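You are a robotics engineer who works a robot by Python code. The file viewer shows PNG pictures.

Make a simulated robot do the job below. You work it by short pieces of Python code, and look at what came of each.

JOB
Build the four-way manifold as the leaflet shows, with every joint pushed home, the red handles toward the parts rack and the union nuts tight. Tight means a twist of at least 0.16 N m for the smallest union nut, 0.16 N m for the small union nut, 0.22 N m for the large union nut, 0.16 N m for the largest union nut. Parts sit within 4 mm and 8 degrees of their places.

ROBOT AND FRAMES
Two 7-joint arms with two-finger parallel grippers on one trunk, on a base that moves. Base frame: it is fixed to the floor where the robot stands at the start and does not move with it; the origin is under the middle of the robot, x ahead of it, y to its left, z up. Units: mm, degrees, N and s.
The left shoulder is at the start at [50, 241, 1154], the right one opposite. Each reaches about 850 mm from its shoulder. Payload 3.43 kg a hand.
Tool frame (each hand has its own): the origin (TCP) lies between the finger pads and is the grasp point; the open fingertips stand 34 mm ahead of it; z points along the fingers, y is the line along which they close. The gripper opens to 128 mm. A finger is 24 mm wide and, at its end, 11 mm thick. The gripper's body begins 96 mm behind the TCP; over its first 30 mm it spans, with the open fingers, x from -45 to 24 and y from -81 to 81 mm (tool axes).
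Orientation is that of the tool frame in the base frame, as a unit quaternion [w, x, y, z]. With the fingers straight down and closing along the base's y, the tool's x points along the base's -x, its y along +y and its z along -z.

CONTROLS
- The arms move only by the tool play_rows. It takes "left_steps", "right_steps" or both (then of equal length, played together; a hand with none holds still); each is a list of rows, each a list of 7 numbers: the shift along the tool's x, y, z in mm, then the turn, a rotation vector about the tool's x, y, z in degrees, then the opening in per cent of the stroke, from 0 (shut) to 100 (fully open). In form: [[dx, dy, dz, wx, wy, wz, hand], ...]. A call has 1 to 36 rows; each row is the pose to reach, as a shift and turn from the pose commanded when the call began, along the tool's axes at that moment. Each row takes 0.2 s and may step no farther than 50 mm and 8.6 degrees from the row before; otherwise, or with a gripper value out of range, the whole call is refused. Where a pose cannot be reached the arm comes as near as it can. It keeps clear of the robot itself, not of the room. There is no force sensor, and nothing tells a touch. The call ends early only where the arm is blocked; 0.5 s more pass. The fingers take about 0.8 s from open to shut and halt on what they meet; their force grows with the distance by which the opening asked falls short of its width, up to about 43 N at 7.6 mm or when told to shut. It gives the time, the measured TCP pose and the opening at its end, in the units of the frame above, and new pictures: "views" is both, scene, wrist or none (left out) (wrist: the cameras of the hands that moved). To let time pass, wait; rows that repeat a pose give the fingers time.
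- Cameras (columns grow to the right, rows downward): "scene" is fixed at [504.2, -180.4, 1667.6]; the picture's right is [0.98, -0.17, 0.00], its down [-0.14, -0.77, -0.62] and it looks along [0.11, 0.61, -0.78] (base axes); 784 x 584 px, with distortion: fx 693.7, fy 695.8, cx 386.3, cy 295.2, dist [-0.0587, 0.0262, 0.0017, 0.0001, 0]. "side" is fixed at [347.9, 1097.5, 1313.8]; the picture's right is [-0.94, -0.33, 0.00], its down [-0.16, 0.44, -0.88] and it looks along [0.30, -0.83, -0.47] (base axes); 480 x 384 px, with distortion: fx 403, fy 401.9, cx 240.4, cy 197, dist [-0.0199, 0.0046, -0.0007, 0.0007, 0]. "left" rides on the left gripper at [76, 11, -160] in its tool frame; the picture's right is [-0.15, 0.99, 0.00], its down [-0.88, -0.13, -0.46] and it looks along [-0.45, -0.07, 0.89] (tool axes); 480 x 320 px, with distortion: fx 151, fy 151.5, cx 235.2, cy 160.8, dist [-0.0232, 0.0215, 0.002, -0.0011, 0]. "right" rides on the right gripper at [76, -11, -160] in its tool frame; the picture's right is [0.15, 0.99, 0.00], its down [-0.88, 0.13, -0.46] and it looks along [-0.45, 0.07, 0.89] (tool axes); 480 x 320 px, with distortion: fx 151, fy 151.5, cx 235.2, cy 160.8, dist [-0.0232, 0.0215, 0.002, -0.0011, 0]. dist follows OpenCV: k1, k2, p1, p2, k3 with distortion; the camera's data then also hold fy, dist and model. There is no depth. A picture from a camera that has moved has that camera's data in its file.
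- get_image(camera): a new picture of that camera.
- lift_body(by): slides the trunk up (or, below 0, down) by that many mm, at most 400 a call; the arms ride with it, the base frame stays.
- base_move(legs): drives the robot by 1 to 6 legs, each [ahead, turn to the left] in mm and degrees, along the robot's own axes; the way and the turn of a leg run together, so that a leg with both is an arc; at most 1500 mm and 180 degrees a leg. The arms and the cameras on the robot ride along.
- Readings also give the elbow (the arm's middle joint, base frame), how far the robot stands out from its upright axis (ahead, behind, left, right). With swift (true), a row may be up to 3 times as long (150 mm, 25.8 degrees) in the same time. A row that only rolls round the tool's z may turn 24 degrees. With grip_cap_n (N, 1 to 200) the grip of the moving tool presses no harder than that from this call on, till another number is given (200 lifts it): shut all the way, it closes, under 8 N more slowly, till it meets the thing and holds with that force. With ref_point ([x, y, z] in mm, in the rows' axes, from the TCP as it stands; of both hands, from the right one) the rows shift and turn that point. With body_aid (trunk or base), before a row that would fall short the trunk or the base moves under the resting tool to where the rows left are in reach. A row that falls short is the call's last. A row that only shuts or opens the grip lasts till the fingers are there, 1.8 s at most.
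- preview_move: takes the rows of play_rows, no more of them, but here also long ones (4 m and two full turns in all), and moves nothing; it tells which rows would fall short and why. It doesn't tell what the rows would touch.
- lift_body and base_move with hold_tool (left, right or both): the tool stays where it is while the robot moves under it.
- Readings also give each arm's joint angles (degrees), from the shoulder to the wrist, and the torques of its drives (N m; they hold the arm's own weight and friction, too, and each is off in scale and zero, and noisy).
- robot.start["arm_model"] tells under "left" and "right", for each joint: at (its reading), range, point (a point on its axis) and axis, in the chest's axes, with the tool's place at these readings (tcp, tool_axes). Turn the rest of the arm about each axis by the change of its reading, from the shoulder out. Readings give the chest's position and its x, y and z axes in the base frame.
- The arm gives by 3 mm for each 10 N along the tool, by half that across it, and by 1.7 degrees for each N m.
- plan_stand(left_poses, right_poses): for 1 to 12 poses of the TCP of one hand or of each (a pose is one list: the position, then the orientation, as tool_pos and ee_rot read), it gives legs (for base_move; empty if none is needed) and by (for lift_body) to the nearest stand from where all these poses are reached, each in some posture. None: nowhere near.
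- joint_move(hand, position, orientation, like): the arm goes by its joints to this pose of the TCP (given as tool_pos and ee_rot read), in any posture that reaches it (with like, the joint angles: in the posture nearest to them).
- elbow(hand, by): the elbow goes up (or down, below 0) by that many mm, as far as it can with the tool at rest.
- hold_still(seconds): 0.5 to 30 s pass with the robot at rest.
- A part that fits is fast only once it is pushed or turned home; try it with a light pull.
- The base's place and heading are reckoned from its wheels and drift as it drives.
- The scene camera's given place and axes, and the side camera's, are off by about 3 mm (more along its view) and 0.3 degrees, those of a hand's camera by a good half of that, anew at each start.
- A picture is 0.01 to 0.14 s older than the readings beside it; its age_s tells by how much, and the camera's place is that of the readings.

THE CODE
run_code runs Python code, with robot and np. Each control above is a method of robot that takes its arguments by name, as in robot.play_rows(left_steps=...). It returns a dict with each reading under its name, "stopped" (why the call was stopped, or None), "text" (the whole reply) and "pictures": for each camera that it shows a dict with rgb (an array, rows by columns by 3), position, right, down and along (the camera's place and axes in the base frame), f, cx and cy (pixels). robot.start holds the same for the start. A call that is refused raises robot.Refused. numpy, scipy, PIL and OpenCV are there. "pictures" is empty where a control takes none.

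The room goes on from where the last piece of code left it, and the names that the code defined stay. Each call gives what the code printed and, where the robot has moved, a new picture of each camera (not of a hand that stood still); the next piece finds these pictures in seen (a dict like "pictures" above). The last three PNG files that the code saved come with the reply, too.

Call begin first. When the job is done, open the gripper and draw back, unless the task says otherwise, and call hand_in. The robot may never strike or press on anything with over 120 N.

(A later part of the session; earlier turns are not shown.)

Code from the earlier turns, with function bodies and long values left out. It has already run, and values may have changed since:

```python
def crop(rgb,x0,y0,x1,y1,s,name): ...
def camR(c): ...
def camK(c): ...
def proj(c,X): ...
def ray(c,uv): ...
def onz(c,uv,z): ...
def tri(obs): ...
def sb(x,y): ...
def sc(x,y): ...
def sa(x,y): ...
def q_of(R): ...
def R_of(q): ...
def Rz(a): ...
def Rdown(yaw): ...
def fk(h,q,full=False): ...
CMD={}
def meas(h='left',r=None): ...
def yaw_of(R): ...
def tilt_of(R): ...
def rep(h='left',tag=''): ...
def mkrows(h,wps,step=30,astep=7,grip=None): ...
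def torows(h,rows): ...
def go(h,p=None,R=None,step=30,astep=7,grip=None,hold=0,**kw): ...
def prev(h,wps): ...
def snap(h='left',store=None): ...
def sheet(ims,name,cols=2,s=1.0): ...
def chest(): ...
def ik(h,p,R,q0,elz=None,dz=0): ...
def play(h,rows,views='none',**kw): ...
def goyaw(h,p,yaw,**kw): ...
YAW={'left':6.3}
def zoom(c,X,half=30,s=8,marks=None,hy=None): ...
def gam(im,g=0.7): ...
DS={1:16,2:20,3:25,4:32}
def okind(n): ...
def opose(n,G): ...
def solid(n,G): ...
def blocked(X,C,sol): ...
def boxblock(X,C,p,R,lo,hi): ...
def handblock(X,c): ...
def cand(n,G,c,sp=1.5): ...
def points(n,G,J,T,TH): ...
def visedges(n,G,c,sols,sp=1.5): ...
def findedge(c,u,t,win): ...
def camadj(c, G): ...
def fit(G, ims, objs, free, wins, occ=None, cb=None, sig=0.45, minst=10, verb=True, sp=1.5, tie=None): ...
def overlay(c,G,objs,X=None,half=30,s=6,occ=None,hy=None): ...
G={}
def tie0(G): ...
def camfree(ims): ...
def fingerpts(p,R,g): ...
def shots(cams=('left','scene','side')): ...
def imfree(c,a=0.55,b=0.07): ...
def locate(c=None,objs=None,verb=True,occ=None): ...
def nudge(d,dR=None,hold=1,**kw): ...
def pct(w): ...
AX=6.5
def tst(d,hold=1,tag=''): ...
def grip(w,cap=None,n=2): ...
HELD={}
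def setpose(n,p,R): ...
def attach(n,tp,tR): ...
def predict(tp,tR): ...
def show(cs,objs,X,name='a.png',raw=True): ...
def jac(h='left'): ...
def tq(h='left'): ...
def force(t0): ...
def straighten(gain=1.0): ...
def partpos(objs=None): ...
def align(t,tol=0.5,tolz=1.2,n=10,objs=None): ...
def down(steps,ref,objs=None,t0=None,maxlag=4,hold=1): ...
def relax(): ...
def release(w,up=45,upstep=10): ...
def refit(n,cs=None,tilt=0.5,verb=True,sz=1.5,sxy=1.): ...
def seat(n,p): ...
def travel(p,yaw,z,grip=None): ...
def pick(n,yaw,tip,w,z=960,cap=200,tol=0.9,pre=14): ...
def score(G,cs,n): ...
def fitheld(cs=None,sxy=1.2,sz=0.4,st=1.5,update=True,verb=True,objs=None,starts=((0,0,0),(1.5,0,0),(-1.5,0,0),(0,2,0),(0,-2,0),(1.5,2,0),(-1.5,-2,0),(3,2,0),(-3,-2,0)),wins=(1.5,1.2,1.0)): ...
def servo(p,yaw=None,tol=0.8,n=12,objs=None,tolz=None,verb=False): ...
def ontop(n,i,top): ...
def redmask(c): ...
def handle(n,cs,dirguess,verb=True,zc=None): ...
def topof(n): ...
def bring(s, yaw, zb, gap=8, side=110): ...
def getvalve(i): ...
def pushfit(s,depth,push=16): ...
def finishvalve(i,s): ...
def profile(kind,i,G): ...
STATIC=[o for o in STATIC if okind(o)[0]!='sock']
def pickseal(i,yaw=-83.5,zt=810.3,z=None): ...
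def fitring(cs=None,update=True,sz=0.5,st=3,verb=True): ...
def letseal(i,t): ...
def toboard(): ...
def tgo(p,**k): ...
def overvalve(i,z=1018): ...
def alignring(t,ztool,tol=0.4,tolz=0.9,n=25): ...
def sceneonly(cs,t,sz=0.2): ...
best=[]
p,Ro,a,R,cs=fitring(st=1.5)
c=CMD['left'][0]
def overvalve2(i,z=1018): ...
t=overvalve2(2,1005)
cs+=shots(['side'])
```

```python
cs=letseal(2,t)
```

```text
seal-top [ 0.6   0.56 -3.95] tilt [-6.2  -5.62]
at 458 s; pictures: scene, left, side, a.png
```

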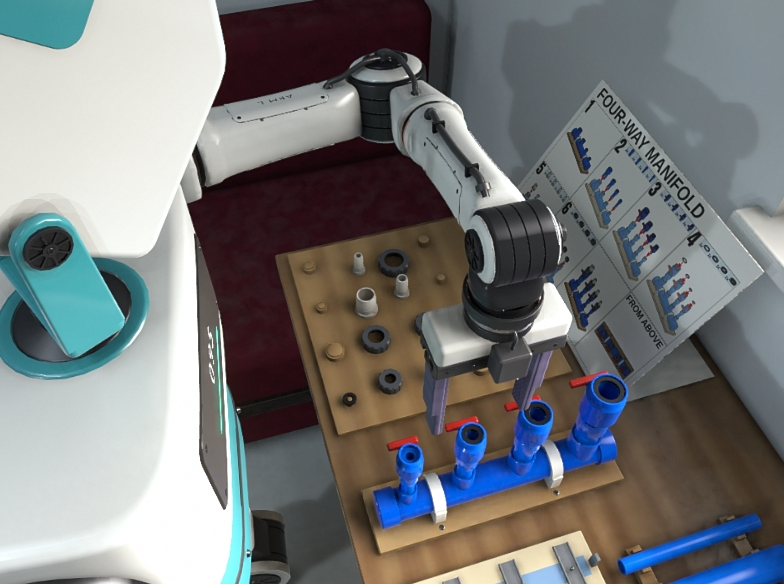

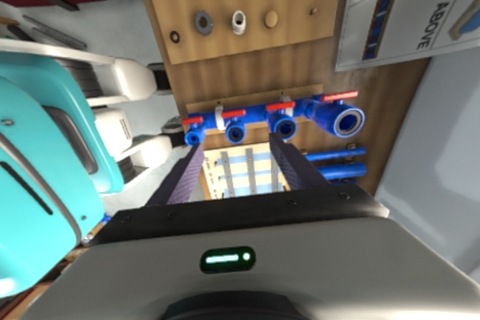

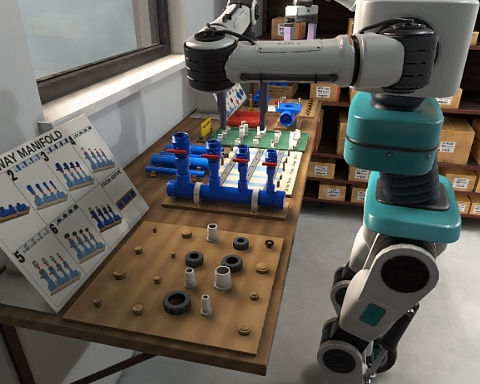

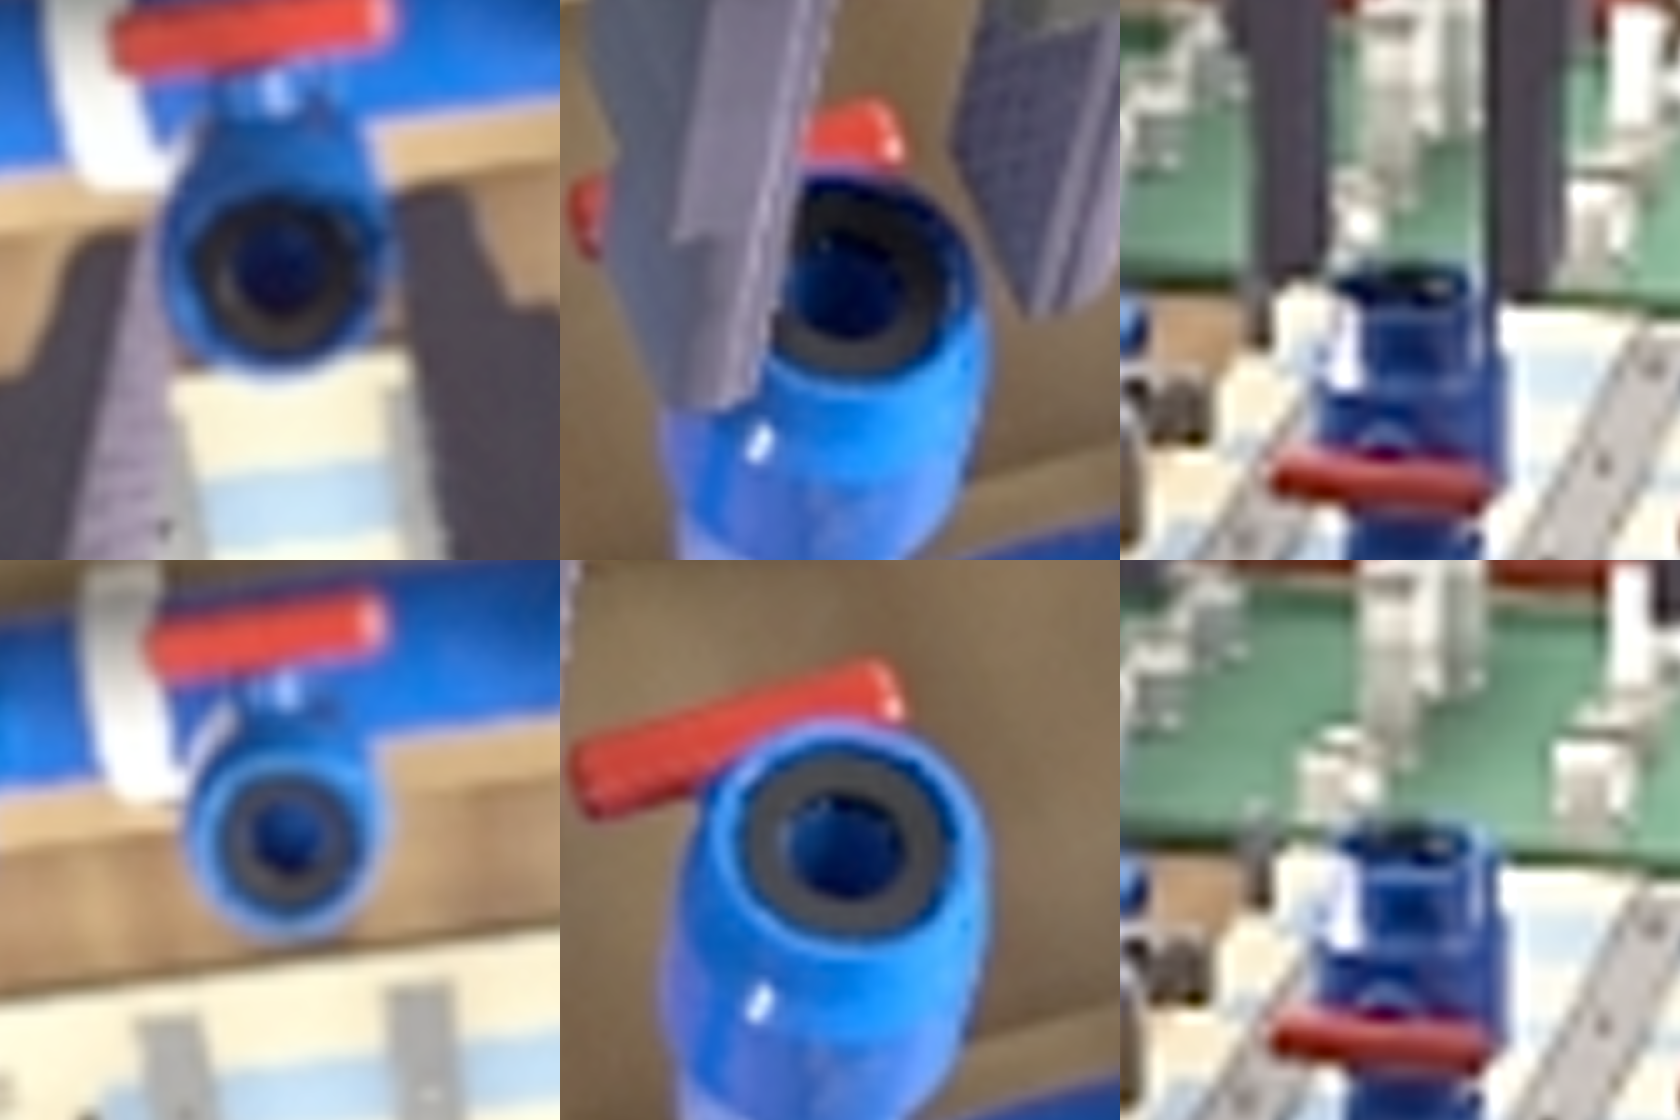

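```python
setpose('seal2',topof('val2')-[0,0,5.0],np.eye(3)); STATIC.append('seal2')
c=CMD['left'][0]; tgo([c[0],c[1]+110,c[2]],step=25); tgo([630,310,905],step=18,grip=pct(32))
p=opose('seal1',G)[0]; tgo([p[0],p[1],855],step=12)
pickseal(1,zt=810.2)
nudge([0,0,14],step=4); p,Ro,a,R,cs=fitring(st=1.5); show(cs,['seal1'],p,'b.png',raw=False)
```

```text
rows 5 took 1.5 [88.0, 40.1, -78.4, 115.2, 93.4, -99.5, -8.6] err [-1.3  1.3 -0.5]
  rows 8 took 2.1 [75.4, 48.7, -88.2, 124.0, 77.2, -87.6, -8.6] err [-0.7  0.3  0. ]
  rows 9 took 2.2 [66.4, 58.2, -96.0, 138.2, 62.2, -82.2, -1.3] err [-0.6  0.4 -0.5]
  over [ 0.77 -1.12 -0.54]
  servo errs [-1.1  0.2  1.2] [1.1 1.7 0.6] [0.8 1.6 0.5] [-2.3  1.3 -1.4] [1.8 0.5 0. ] [-2.  -0.9  0.4] [-0.3  0.2  0.2] yaw -83.33 tilt [-0.2  -0.22]
 l p [543.2 335.  810.9] yaw -83.4 tilt [-0.15 -0.17] cmd-p [-1.06  1.5  -0.03] g 32.8 q [60.9, 56.5, -99.1, 133.2, 54.9, -77.7, -2.1] tq [7.9, 2.06, 2.88, 2.89, -0.1, -0.08, -0.02] chz 1215.2 
 l p [543.  335.  810.9] yaw -83.4 tilt [-0.15 -0.17] cmd-p [-0.86  1.5  -0.03] g 20.1 q [60.9, 56.5, -99.1, 133.2, 54.9, -77.8, -2.1] tq [8.53, 2.48, 2.71, 2.55, -0.08, 0.02, -0.13] chz 1215.2 
  inhand [ 0.25  0.   32.82]
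  tool [541.04 335.84 824.08] | part [543.13 335.3  791.5 ] tilt [0.08 0.22] shift [ 2.23 -0.66  0.23] inhand [-0.67  2.13 32.58] g 20.1
at 471 s; pictures: scene, left, side, a.png, b.png
```

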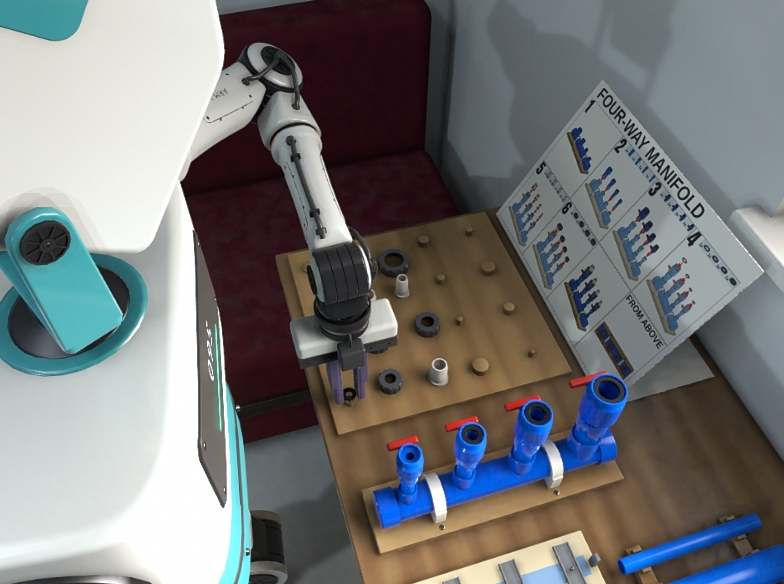

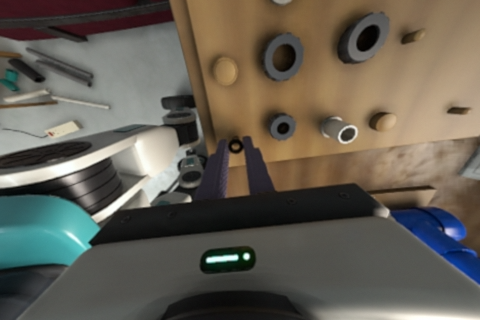

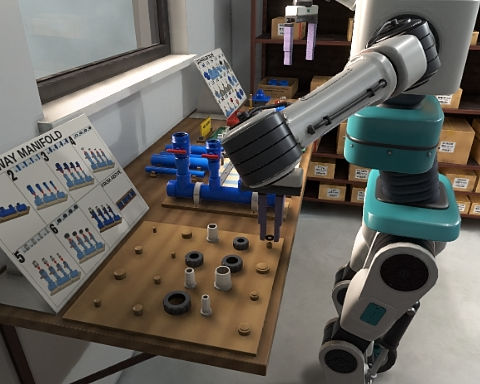

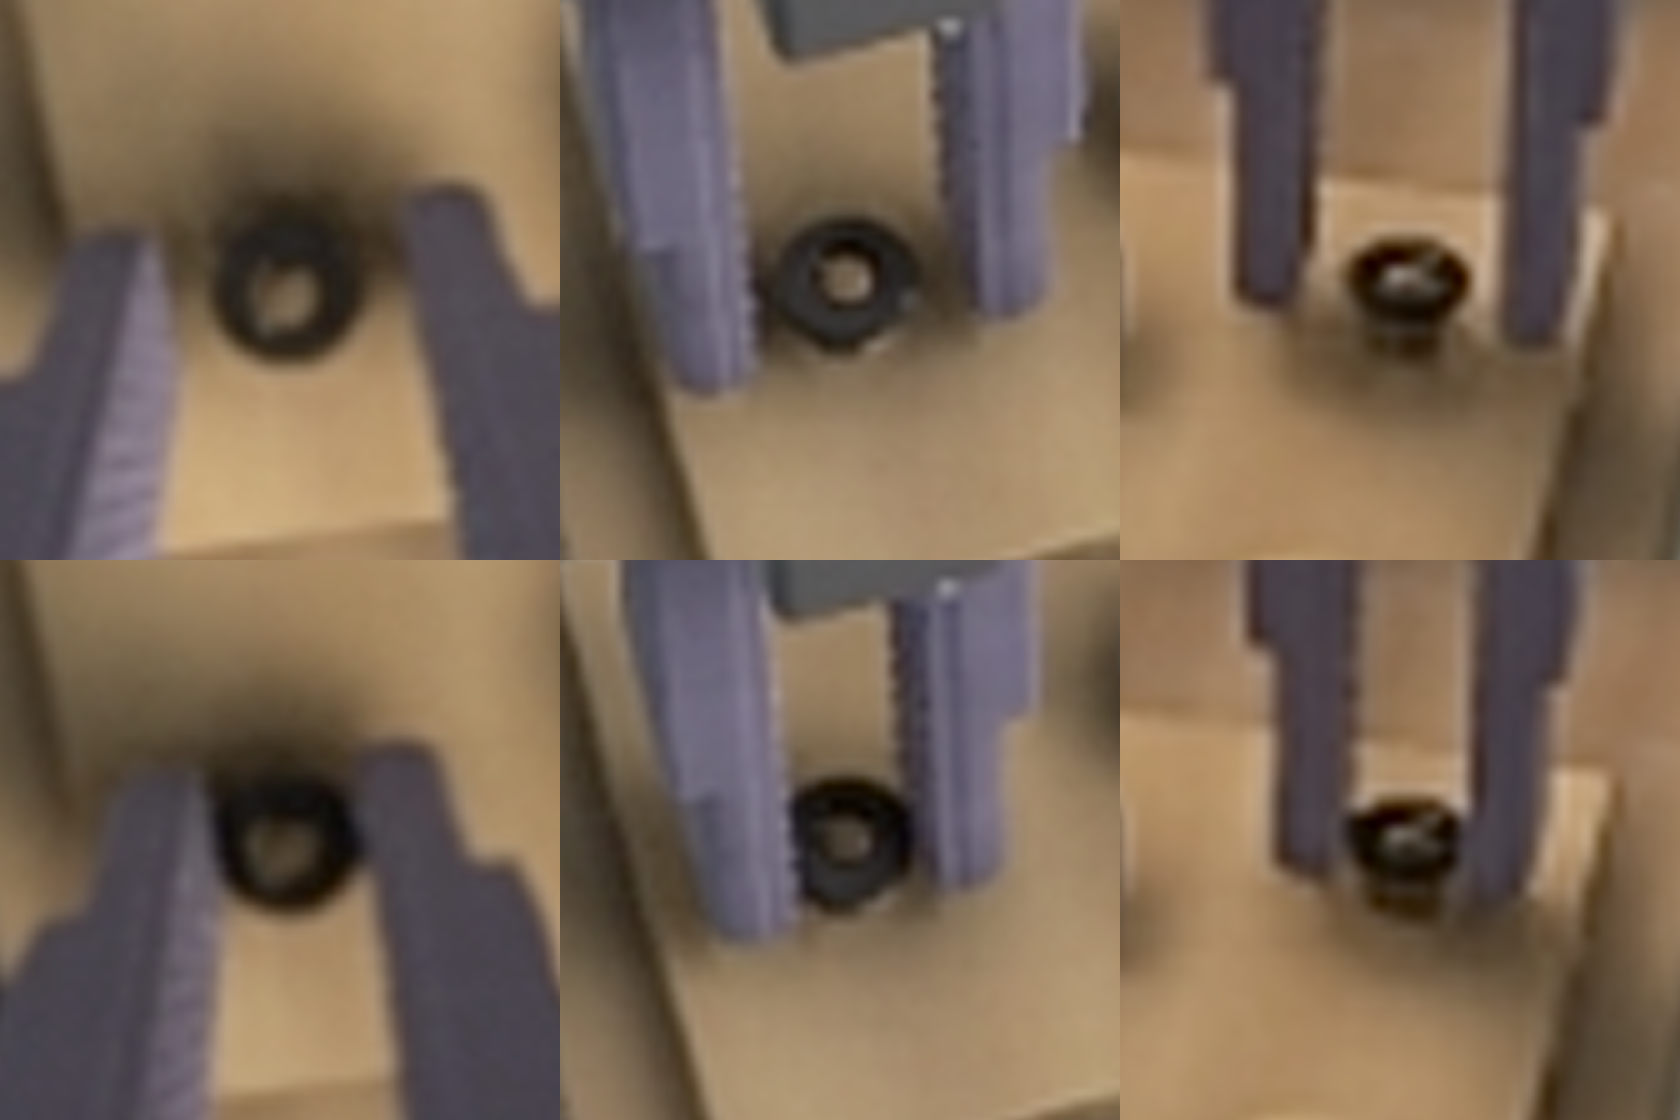

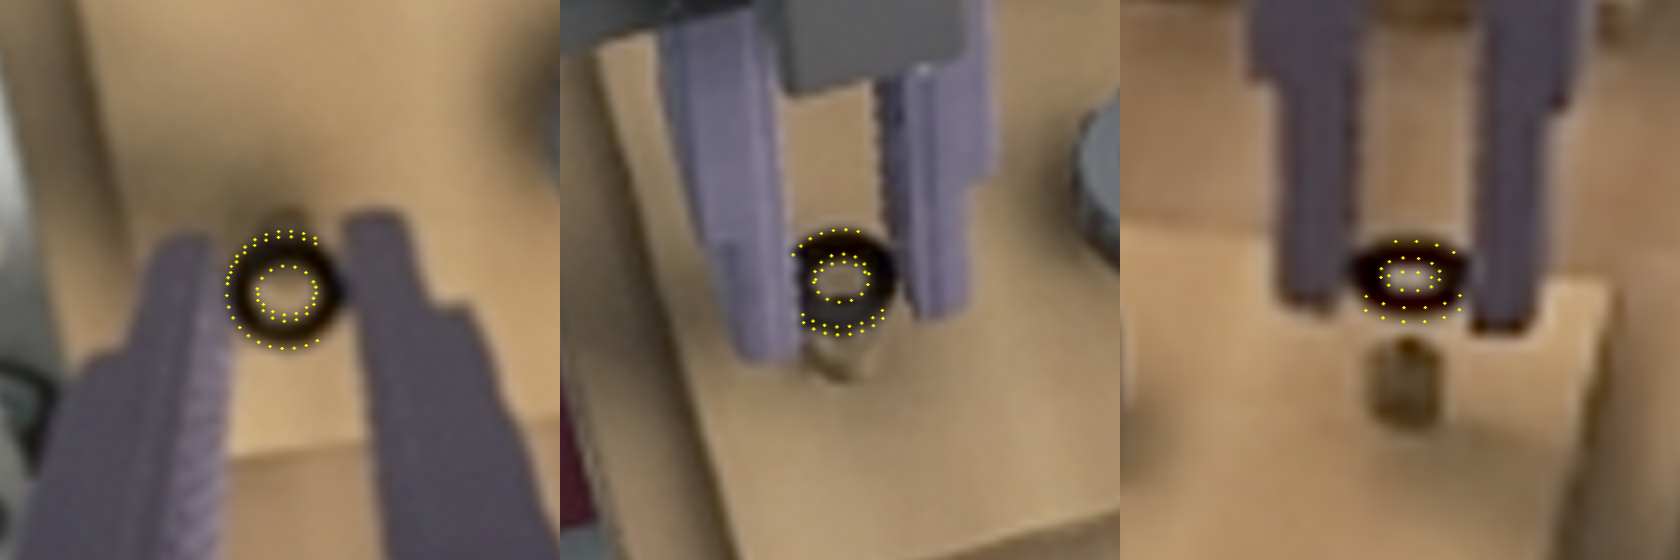

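```python
c=CMD['left'][0]; tgo([c[0],c[1],855],step=10); tgo([620,300,910],step=12)
t=overvalve2(1,1000)
res=[]
cs=shots()
for y in(0,1,2,3):
    HELD['p']=np.array([-0.2,y,32.6]); HELD['ax']=np.array([0,0,-1.]); p,Ro,a,R,_=fitring(cs,update=False,st=1.0,sz=0.3); res.append((score(G,cs,'seal1'),R.T@(p-a)))
HELD['p']=max(res,key=lambda x:x[0])[1]; print(res)
e,cs=alignring(t,t[2]+36.1,tolz=0.8); cs+=shots(['side']); show(cs,['seal1','val1'],t); sceneonly(cs,t)
```

```text
rows 4 took 1.2 [65.4, 58.3, -95.1, 138.3, 62.0, -82.6, -1.6] err [-0.3  1.1  0.5]
  rows 9 took 2.3 [75.5, 47.1, -88.1, 125.7, 77.1, -88.6, -5.4] err [-0.8  2.5 -0.5]
  rows 5 took 1.4 [86.8, 40.3, -81.9, 121.2, 91.3, -96.3, -3.2] err [-0.2  0.8 -0.8]
  rows 6 took 1.7 [87.1, 19.0, -82.9, 118.5, 90.6, -96.6, 15.4] err [-2.5  0.5  0.1]
 l p [595.9 158.6 982. ] yaw -83.2 tilt [-0.14 -0.33] cmd-p [-1.63  1.31 -1.19] g 20.1 q [85.1, 19.2, -84.8, 118.7, 87.8, -95.1, 15.3] tq [12.55, 0.4, 4.49, 0.01, -0.09, 0.05, -0.07] chz 1213.3 
  tool [595.42 158.68 981.57] | part [595.43 158.87 948.24] tilt [0.56 0.11] shift [ 0.1   0.55 -0.73] inhand [ 0.34  0.17 33.33] g 20.1
  tool [595.41 158.68 981.58] | part [595.44 158.83 948.26] tilt [ 0.43 -0.08] shift [-0.86  0.4  -0.71] inhand [ 0.3   0.2  33.31] g 20.1
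  tool [595.42 158.67 981.58] | part [595.54 158.87 948.25] tilt [0.45 0.14] shift [-1.77  0.33 -0.73] inhand [ 0.34  0.29 33.33] g 20.1
  tool [595.41 158.67 981.58] | part [595.81 158.78 948.28] tilt [0.45 0.01] shift [-2.48  0.13 -0.68] inhand [ 0.22  0.56 33.29] g 20.1
[(np.float64(0.4432434666041985), array([ 0.34,  0.17, 33.33])), (np.float64(0.4454369312934477), array([ 0.3 ,  0.2 , 33.31])), (np.float64(0.4406667811411062), array([ 0.34,  0.29, 33.33])), (np.float64(0.4153585153111548), array([ 0.22,  0.56, 33.29]))]
  errs [-1.1  1.  -6.7] [0.2 0.5 1. ] [-0.2 -0.3  0.5] inhand [ 0.44 -0.29 33.25] tilt [0.11 0.5 ]
[[-0.81 -0.07 -2.29  0.35]
 [-0.82 -0.06 -2.29  0.34]
 [-0.52 -0.23 -2.29  0.34]
 [-0.58 -0.27 -2.29  0.34]
 [-0.95  0.03 -2.29  0.33]]
at 480 s; pictures: scene, left, side, a.png
```

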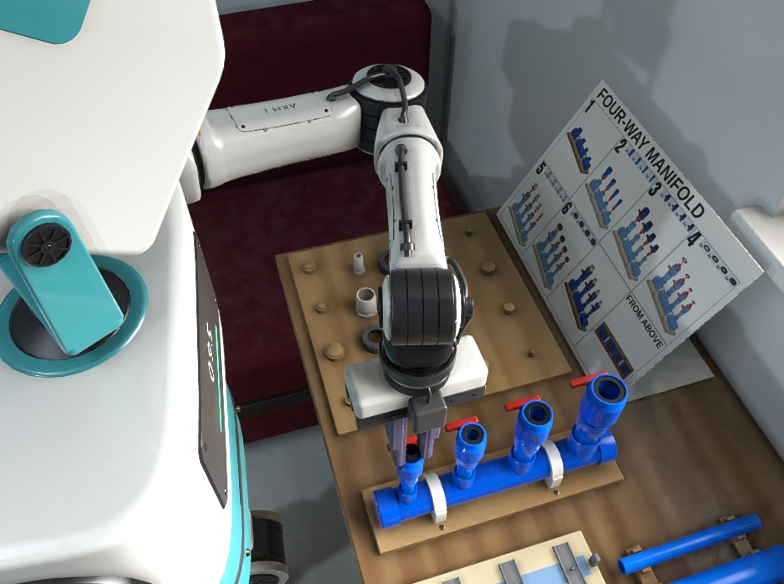

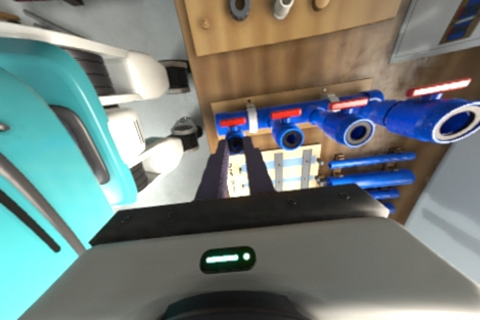

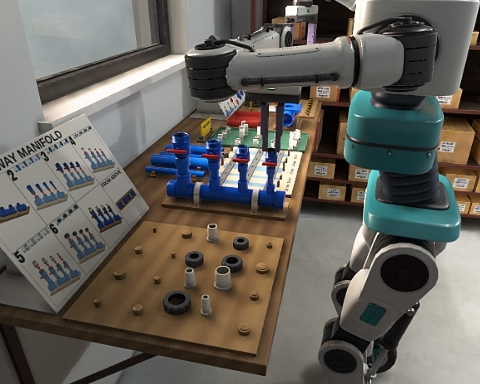

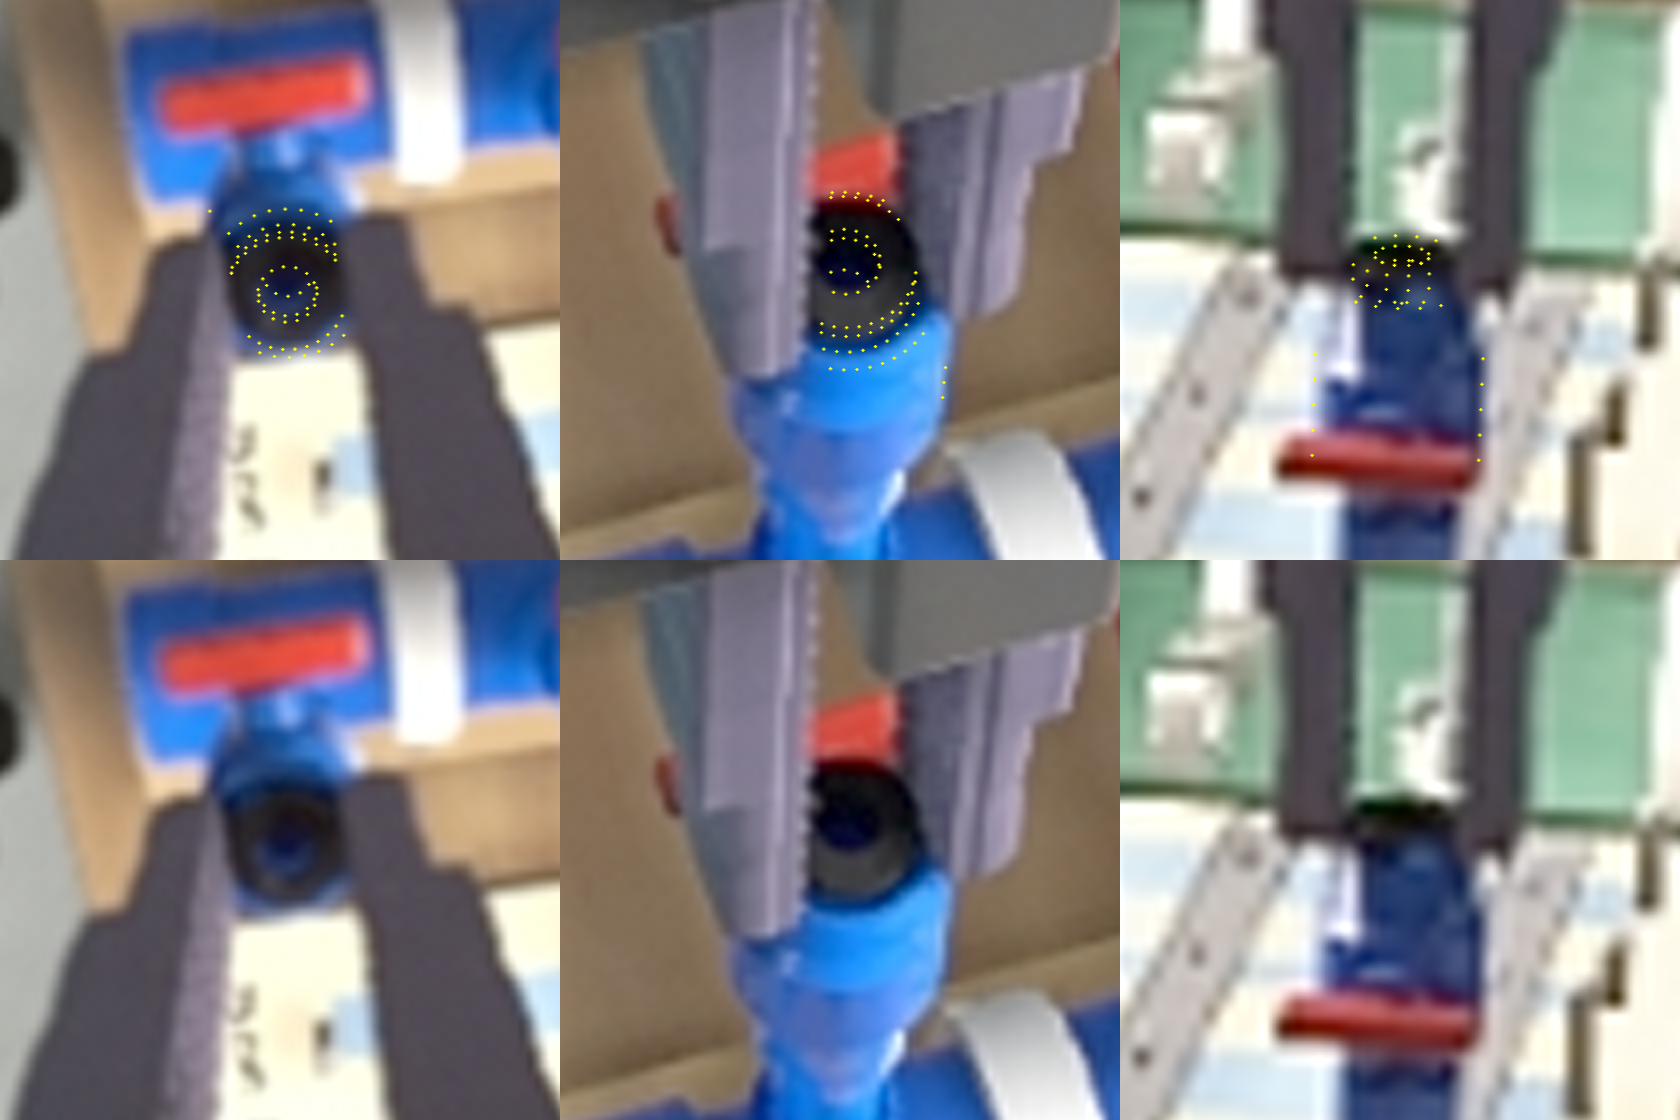

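```python
cs=letseal(1,t)
```

```text
seal-top [ 0.35  0.02 -3.08] tilt [-2.49 -6.61]
at 483 s; pictures: scene, left, side, a.png
```

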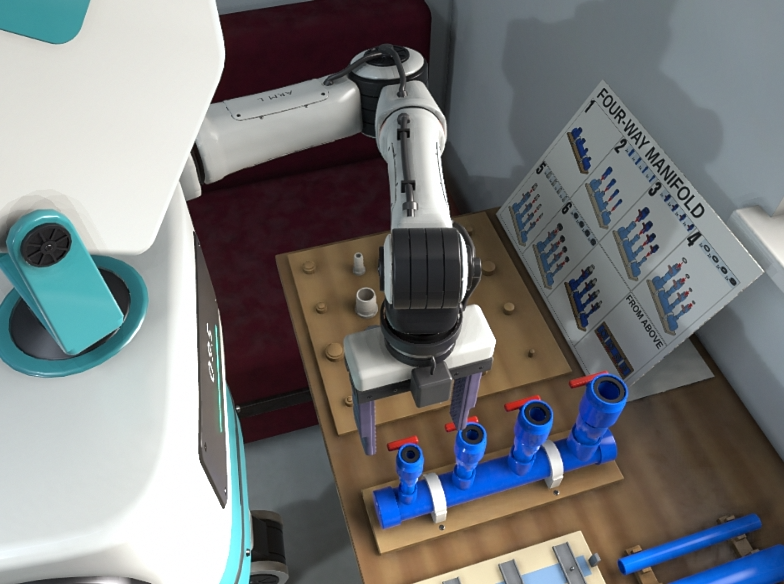

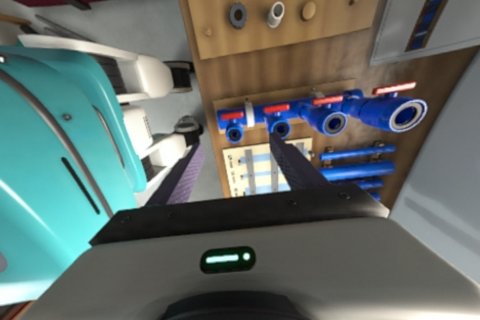

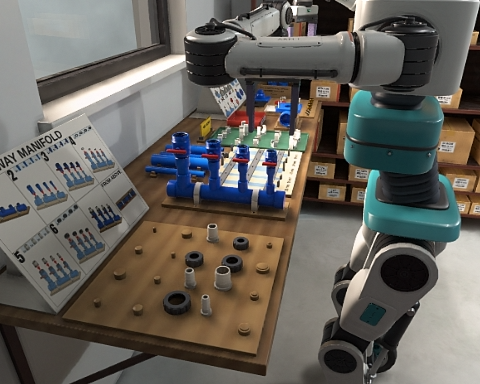

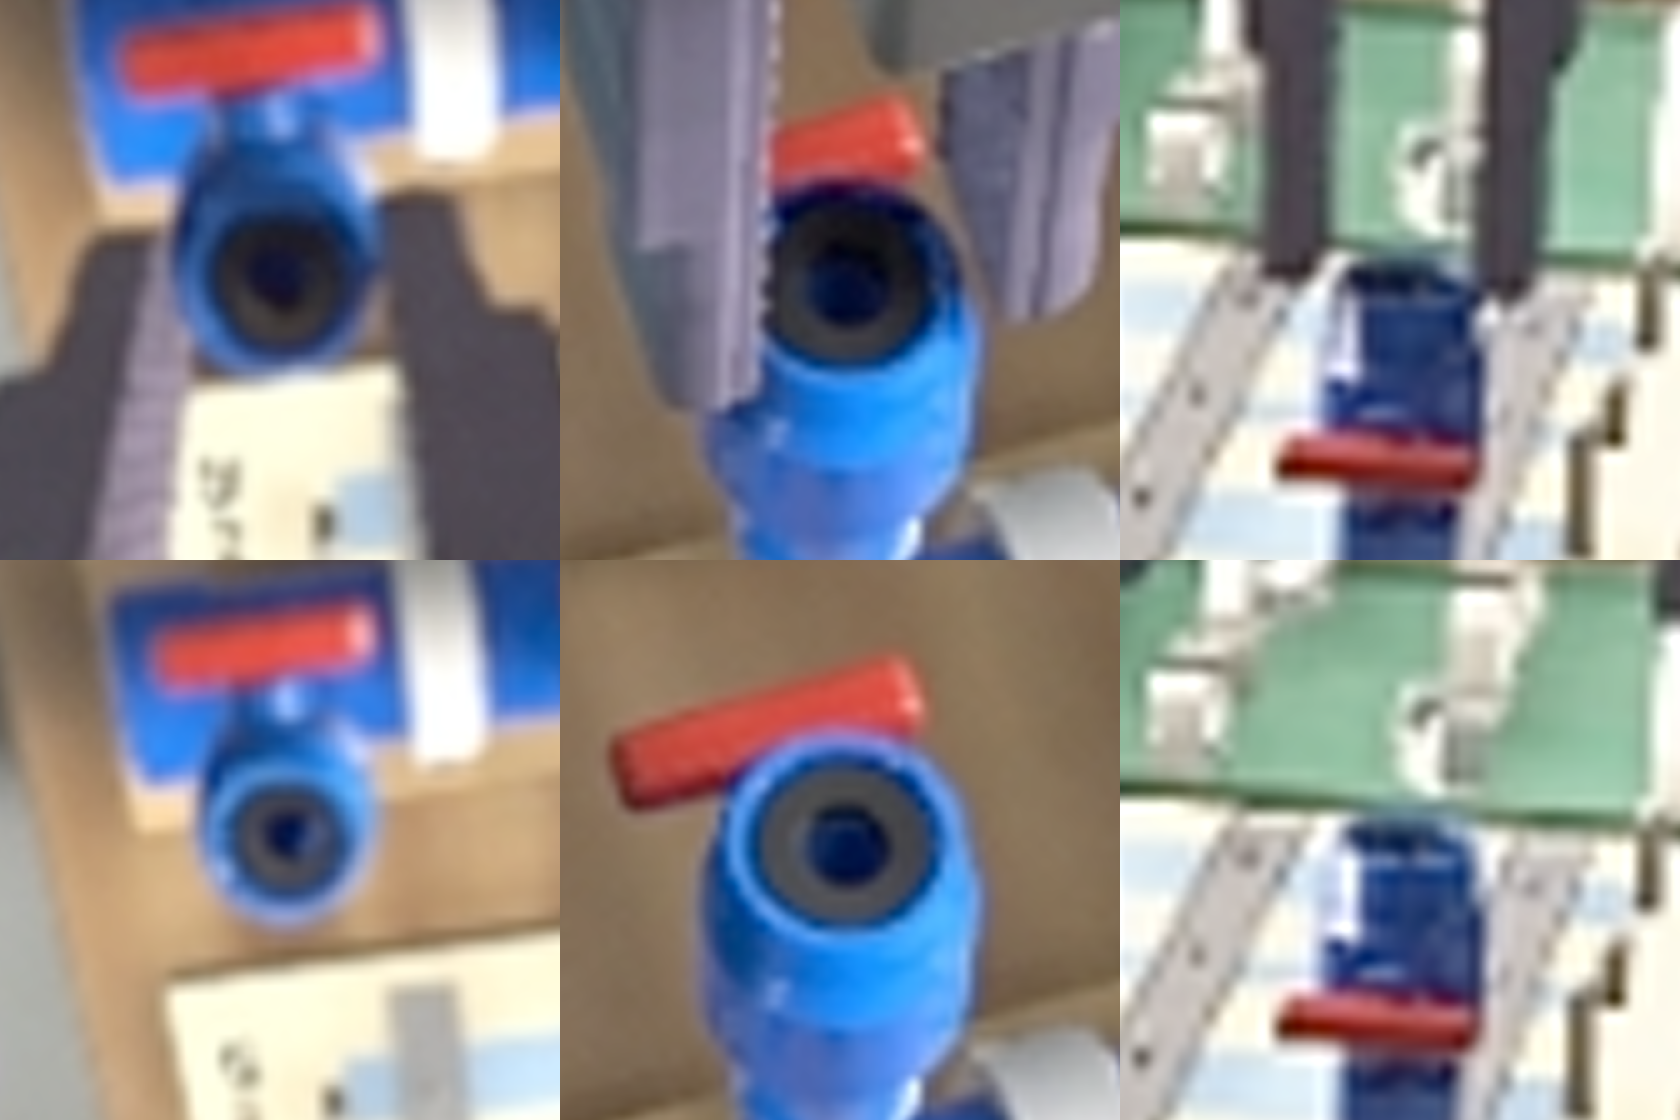

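```python
setpose('seal1',topof('val1')-[0,0,5.0],np.eye(3)); STATIC.append('seal1')
def travel(p,yaw,z,grip=None):
    c=CMD['left'][0]
    if c[2]<z-1: go('left',[c[0],c[1],z],step=20)
    goyaw('left',[p[0],p[1],z],yaw,grip=grip,hold=0,step=20)
def leave():
    c=CMD['left'][0]; u=Rz(AX)@[0,1,0]; go('left',np.r_[max(c[0],650),c[1],c[2]]*[0,1,1]+[c[0],0,0]+u*110,step=22)
def pick2(n,yaw,tip,w,cap,tol=0.9,pre=10,tolz=None):
    p=opose(n,G)[0]; top=p[2]+G[n+':H']; zt=top-tip+34
    goyaw('left',[max(p[0],640),p[1],960],yaw,grip=pct(w),hold=0,step=20); go('left',[p[0],p[1],900],step=14)
    go('left',[p[0],p[1],top+34+pre],Rdown(yaw),step=14,hold=1)
    cs=shots(['left','scene']); a,R,c=locate(cs[0],verb=False); print('  over',a[:2]-p[:2],'score',round(score(G,cs[:1],n),2)); assert np.hypot(*(a[:2]-p[:2]))<4 and score(G,cs[:1],n)>0.4
    go('left',[p[0],p[1],zt],step=8,hold=1)
    a,R,c=servo([p[0],p[1],zt],tol=tol,n=12,tolz=tolz)
    grip(0,cap=cap,n=4); rep()
    a,R,c=locate(objs=[o for o in STATIC if o!=n],verb=False); attach(n,a,R); HELD['p'][1]=0.; HELD['gz']=34-tip/2; print('  inhand',HELD['p'])
def bring2(s,zb,gap):
    z=zb+HELD['p'][2]; u=Rz(AX)@[0,1,0]; c=CMD['left'][0]
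    nudge([0,0,15],step=6,hold=0); go('left',[c[0],c[1],905],step=15); go('left',[max(c[0],640),c[1],960],step=15)
    q=s+u*110; go('left',[max(q[0],620),q[1],z],step=20); go('left',[s[0],s[1],z],step=20)
    go('left',s+[0,0,gap]-CMD['left'][1]@HELD['p'],Rdown(YAW['left']),step=8,hold=1); rep()
def gettail(i):
    n=f'tail{i}'; leave(); pick2(n,-83.5,25,DS[i]+15,20); t=topof(f'val{i}'); bring2(t,t[2]+22,6)
    p,Ro,a,R,cs=fitheld(update=False,sxy=0.8,st=1.0); print('err fit',t-p,'err pred',t-(a+R@HELD['p'])); show(cs,[n,f'val{i}'],t+[0,0,15]); return t,cs,R.T@(p-a)
t,cs,ih=gettail(4)
```

```text
over [-1.3  -1.41] score 0.65
  servo errs [0.3 0.2 0.4] yaw -83.33 tilt [-0.22 -0.26]
 l p [594.  499.5 815.4] yaw -83.4 tilt [-0.31 -0.18] cmd-p [0.36 1.37 0.72] g 30.1 q [60.8, 79.9, -91.6, 119.5, 69.8, -66.6, -40.2] tq [7.25, 4.32, 3.7, 1.14, -0.1, 0.05, -0.06] chz 1213.9 
  inhand [ 0.16  0.   46.85]
 l p [ 839.6  186.2 1016.4] yaw -83.5 tilt [ 0.02 -0.32] cmd-p [-1.53  1.32 -0.63] g 30.1 q [88.6, 8.6, -79.4, 59.9, 83.7, -98.1, -33.4] tq [17.6, 0.26, 4.01, 0.53, -0.14, 0.12, 0.0] chz 1214.8 
  tool [ 839.14  187.12 1016.03] tilt [-0.05 -0.29] yaw -83.4 | part [838.64 187.86 967.93] tilt [0.28 0.12] shift [-0.44  0.82 -1.25] inhand [ 1.03 -0.34 48.1 ] scores [0.61 0.34 0.6  0.61 0.61 0.44 0.6  0.4  0.52]
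err fit [-0.59 -0.18 -5.01] err pred [-1.03  0.64 -6.26]
at 505 s; pictures: scene, left, side, a.png
```

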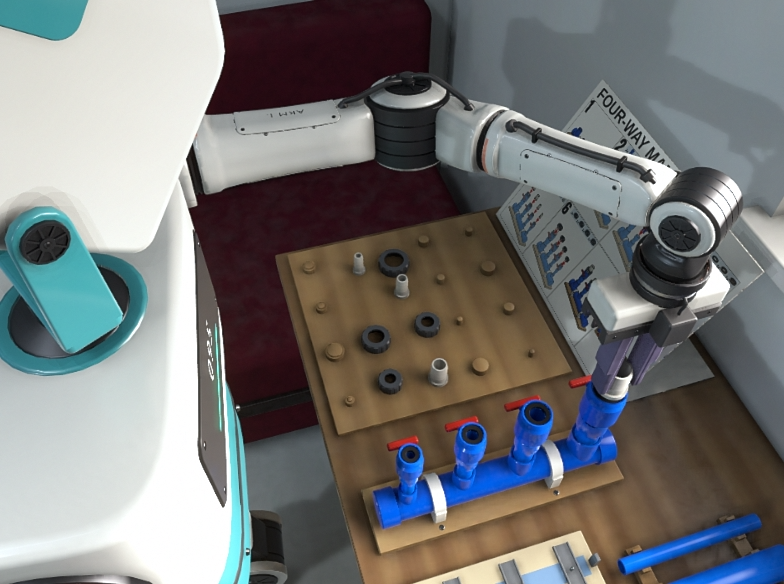

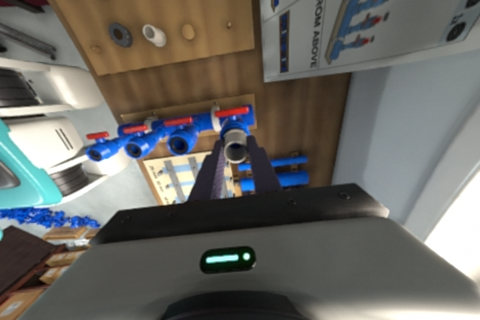

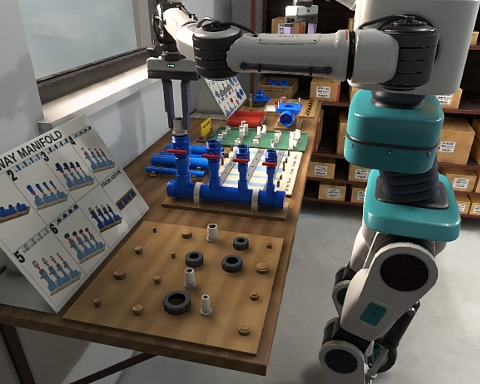

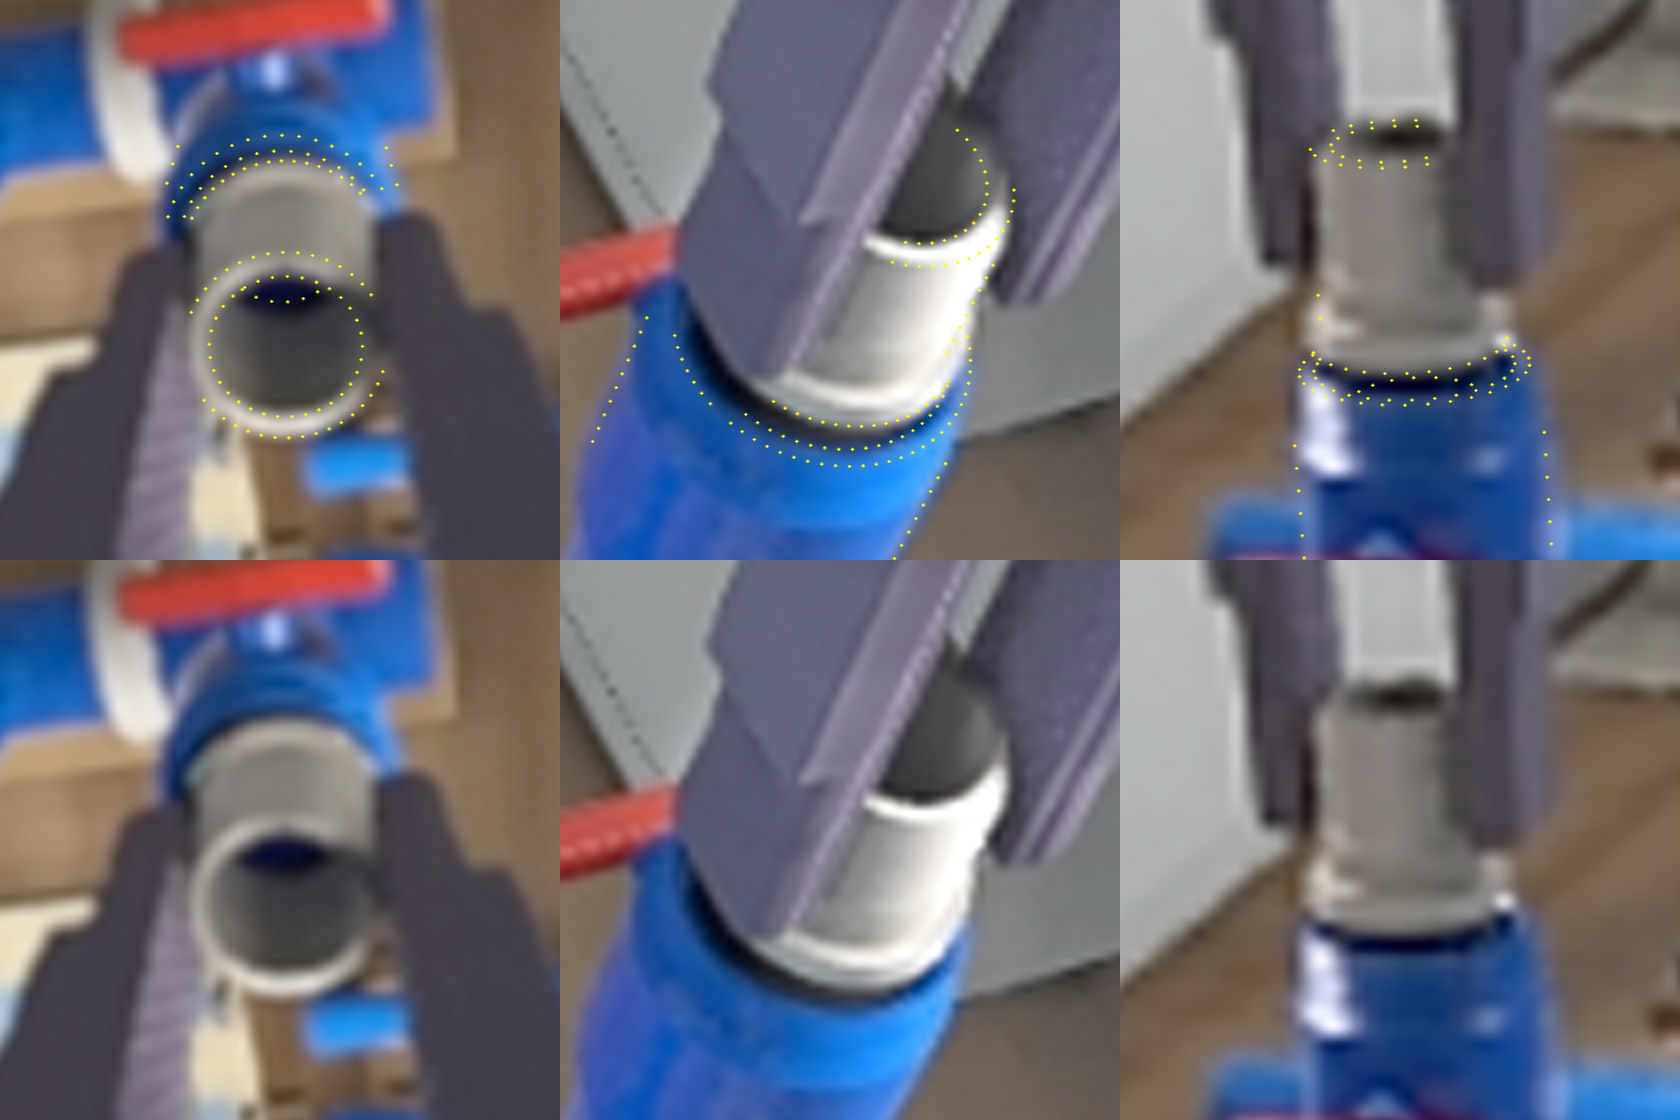

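```python
HELD['p']=np.array([0.7,-0.2,47.8])
e=align(t+[0,0,2.5],tol=0.5,tolz=1.0,n=14); T0=tq()
p,lag=down([2,1.5,1.5,1.5,1.5,1.5,1.5],t,t0=T0,maxlag=3.5)
p,Ro,a,R,cs=fitheld(update=False,sxy=0.8,st=1.0,starts=((0,0,0),)); print(p-t); show(cs,['tail4','val4'],t+[0,0,15])
```

```text
align errs [-0.8  0.1 -2.8] [1.1 0.3 0.5] [ 0.8 -0.1  0.5] [-0.7  1.6  0.6] [-0.6  1.5  0.6] [-2.2 -0.7  1.3] [ 1.4 -0.2  0.4] [-0.2 -0.1  0.6]
  part-ref [ 0.45  0.27 -1.39] lag [ 0.45  0.04 -2.59] read lag [ 0.28 -0.52 -1.62] F [-0.  0. -1.] tilt [ 0.02 -0.34] g 30.1
  part-ref [ 1.76 -0.97 -1.84] lag [ 1.78 -1.2  -1.54] read lag [ 1.28 -0.82 -0.72] F [-0.  1. -1.] tilt [-0.   -0.34] g 30.1
  part-ref [-0.18  0.3  -2.57] lag [-0.16  0.09 -0.77] read lag [-0.02 -0.32 -0.12] F [ 1.  1. -4.] tilt [-0.   -0.36] g 30.1
  part-ref [ 0.28  0.5  -2.96] lag [0.29 0.39 0.33] read lag [ 0.08 -0.22  1.38] F [ 2.  1. -5.] tilt [ 0.01 -0.48] g 30.1
  part-ref [ 0.12  0.54 -3.24] lag [0.27 0.44 1.56] read lag [ 0.08 -0.12  2.58] F [ 2.  1. -8.] tilt [-0.16 -0.49] g 30.1
  part-ref [ 0.14  0.54 -3.34] lag [0.29 0.44 2.96] read lag [ 0.08 -0.12  4.08] F [  2.   1. -11.] tilt [-0.16 -0.5 ] g 30.1
  part-ref [ 0.91  0.53 -3.11] lag [0.91 0.33 4.69] read lag [ 0.08 -0.42  5.48] F [  2.  -1. -13.] tilt [ 0.02 -0.38] g 30.1
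  tool [ 839.23  187.83 1007.57] tilt [ 0.02 -0.37] yaw -83.3 | part [838.24 187.59 960.8 ] tilt [0.17 0.1 ] shift [-0.73 -0.6   1.04] inhand [ 0.18 -0.99 46.77] scores [0.59]
[ 0.19 -0.09 -2.12]
at 513 s; pictures: scene, left, side, a.png
```

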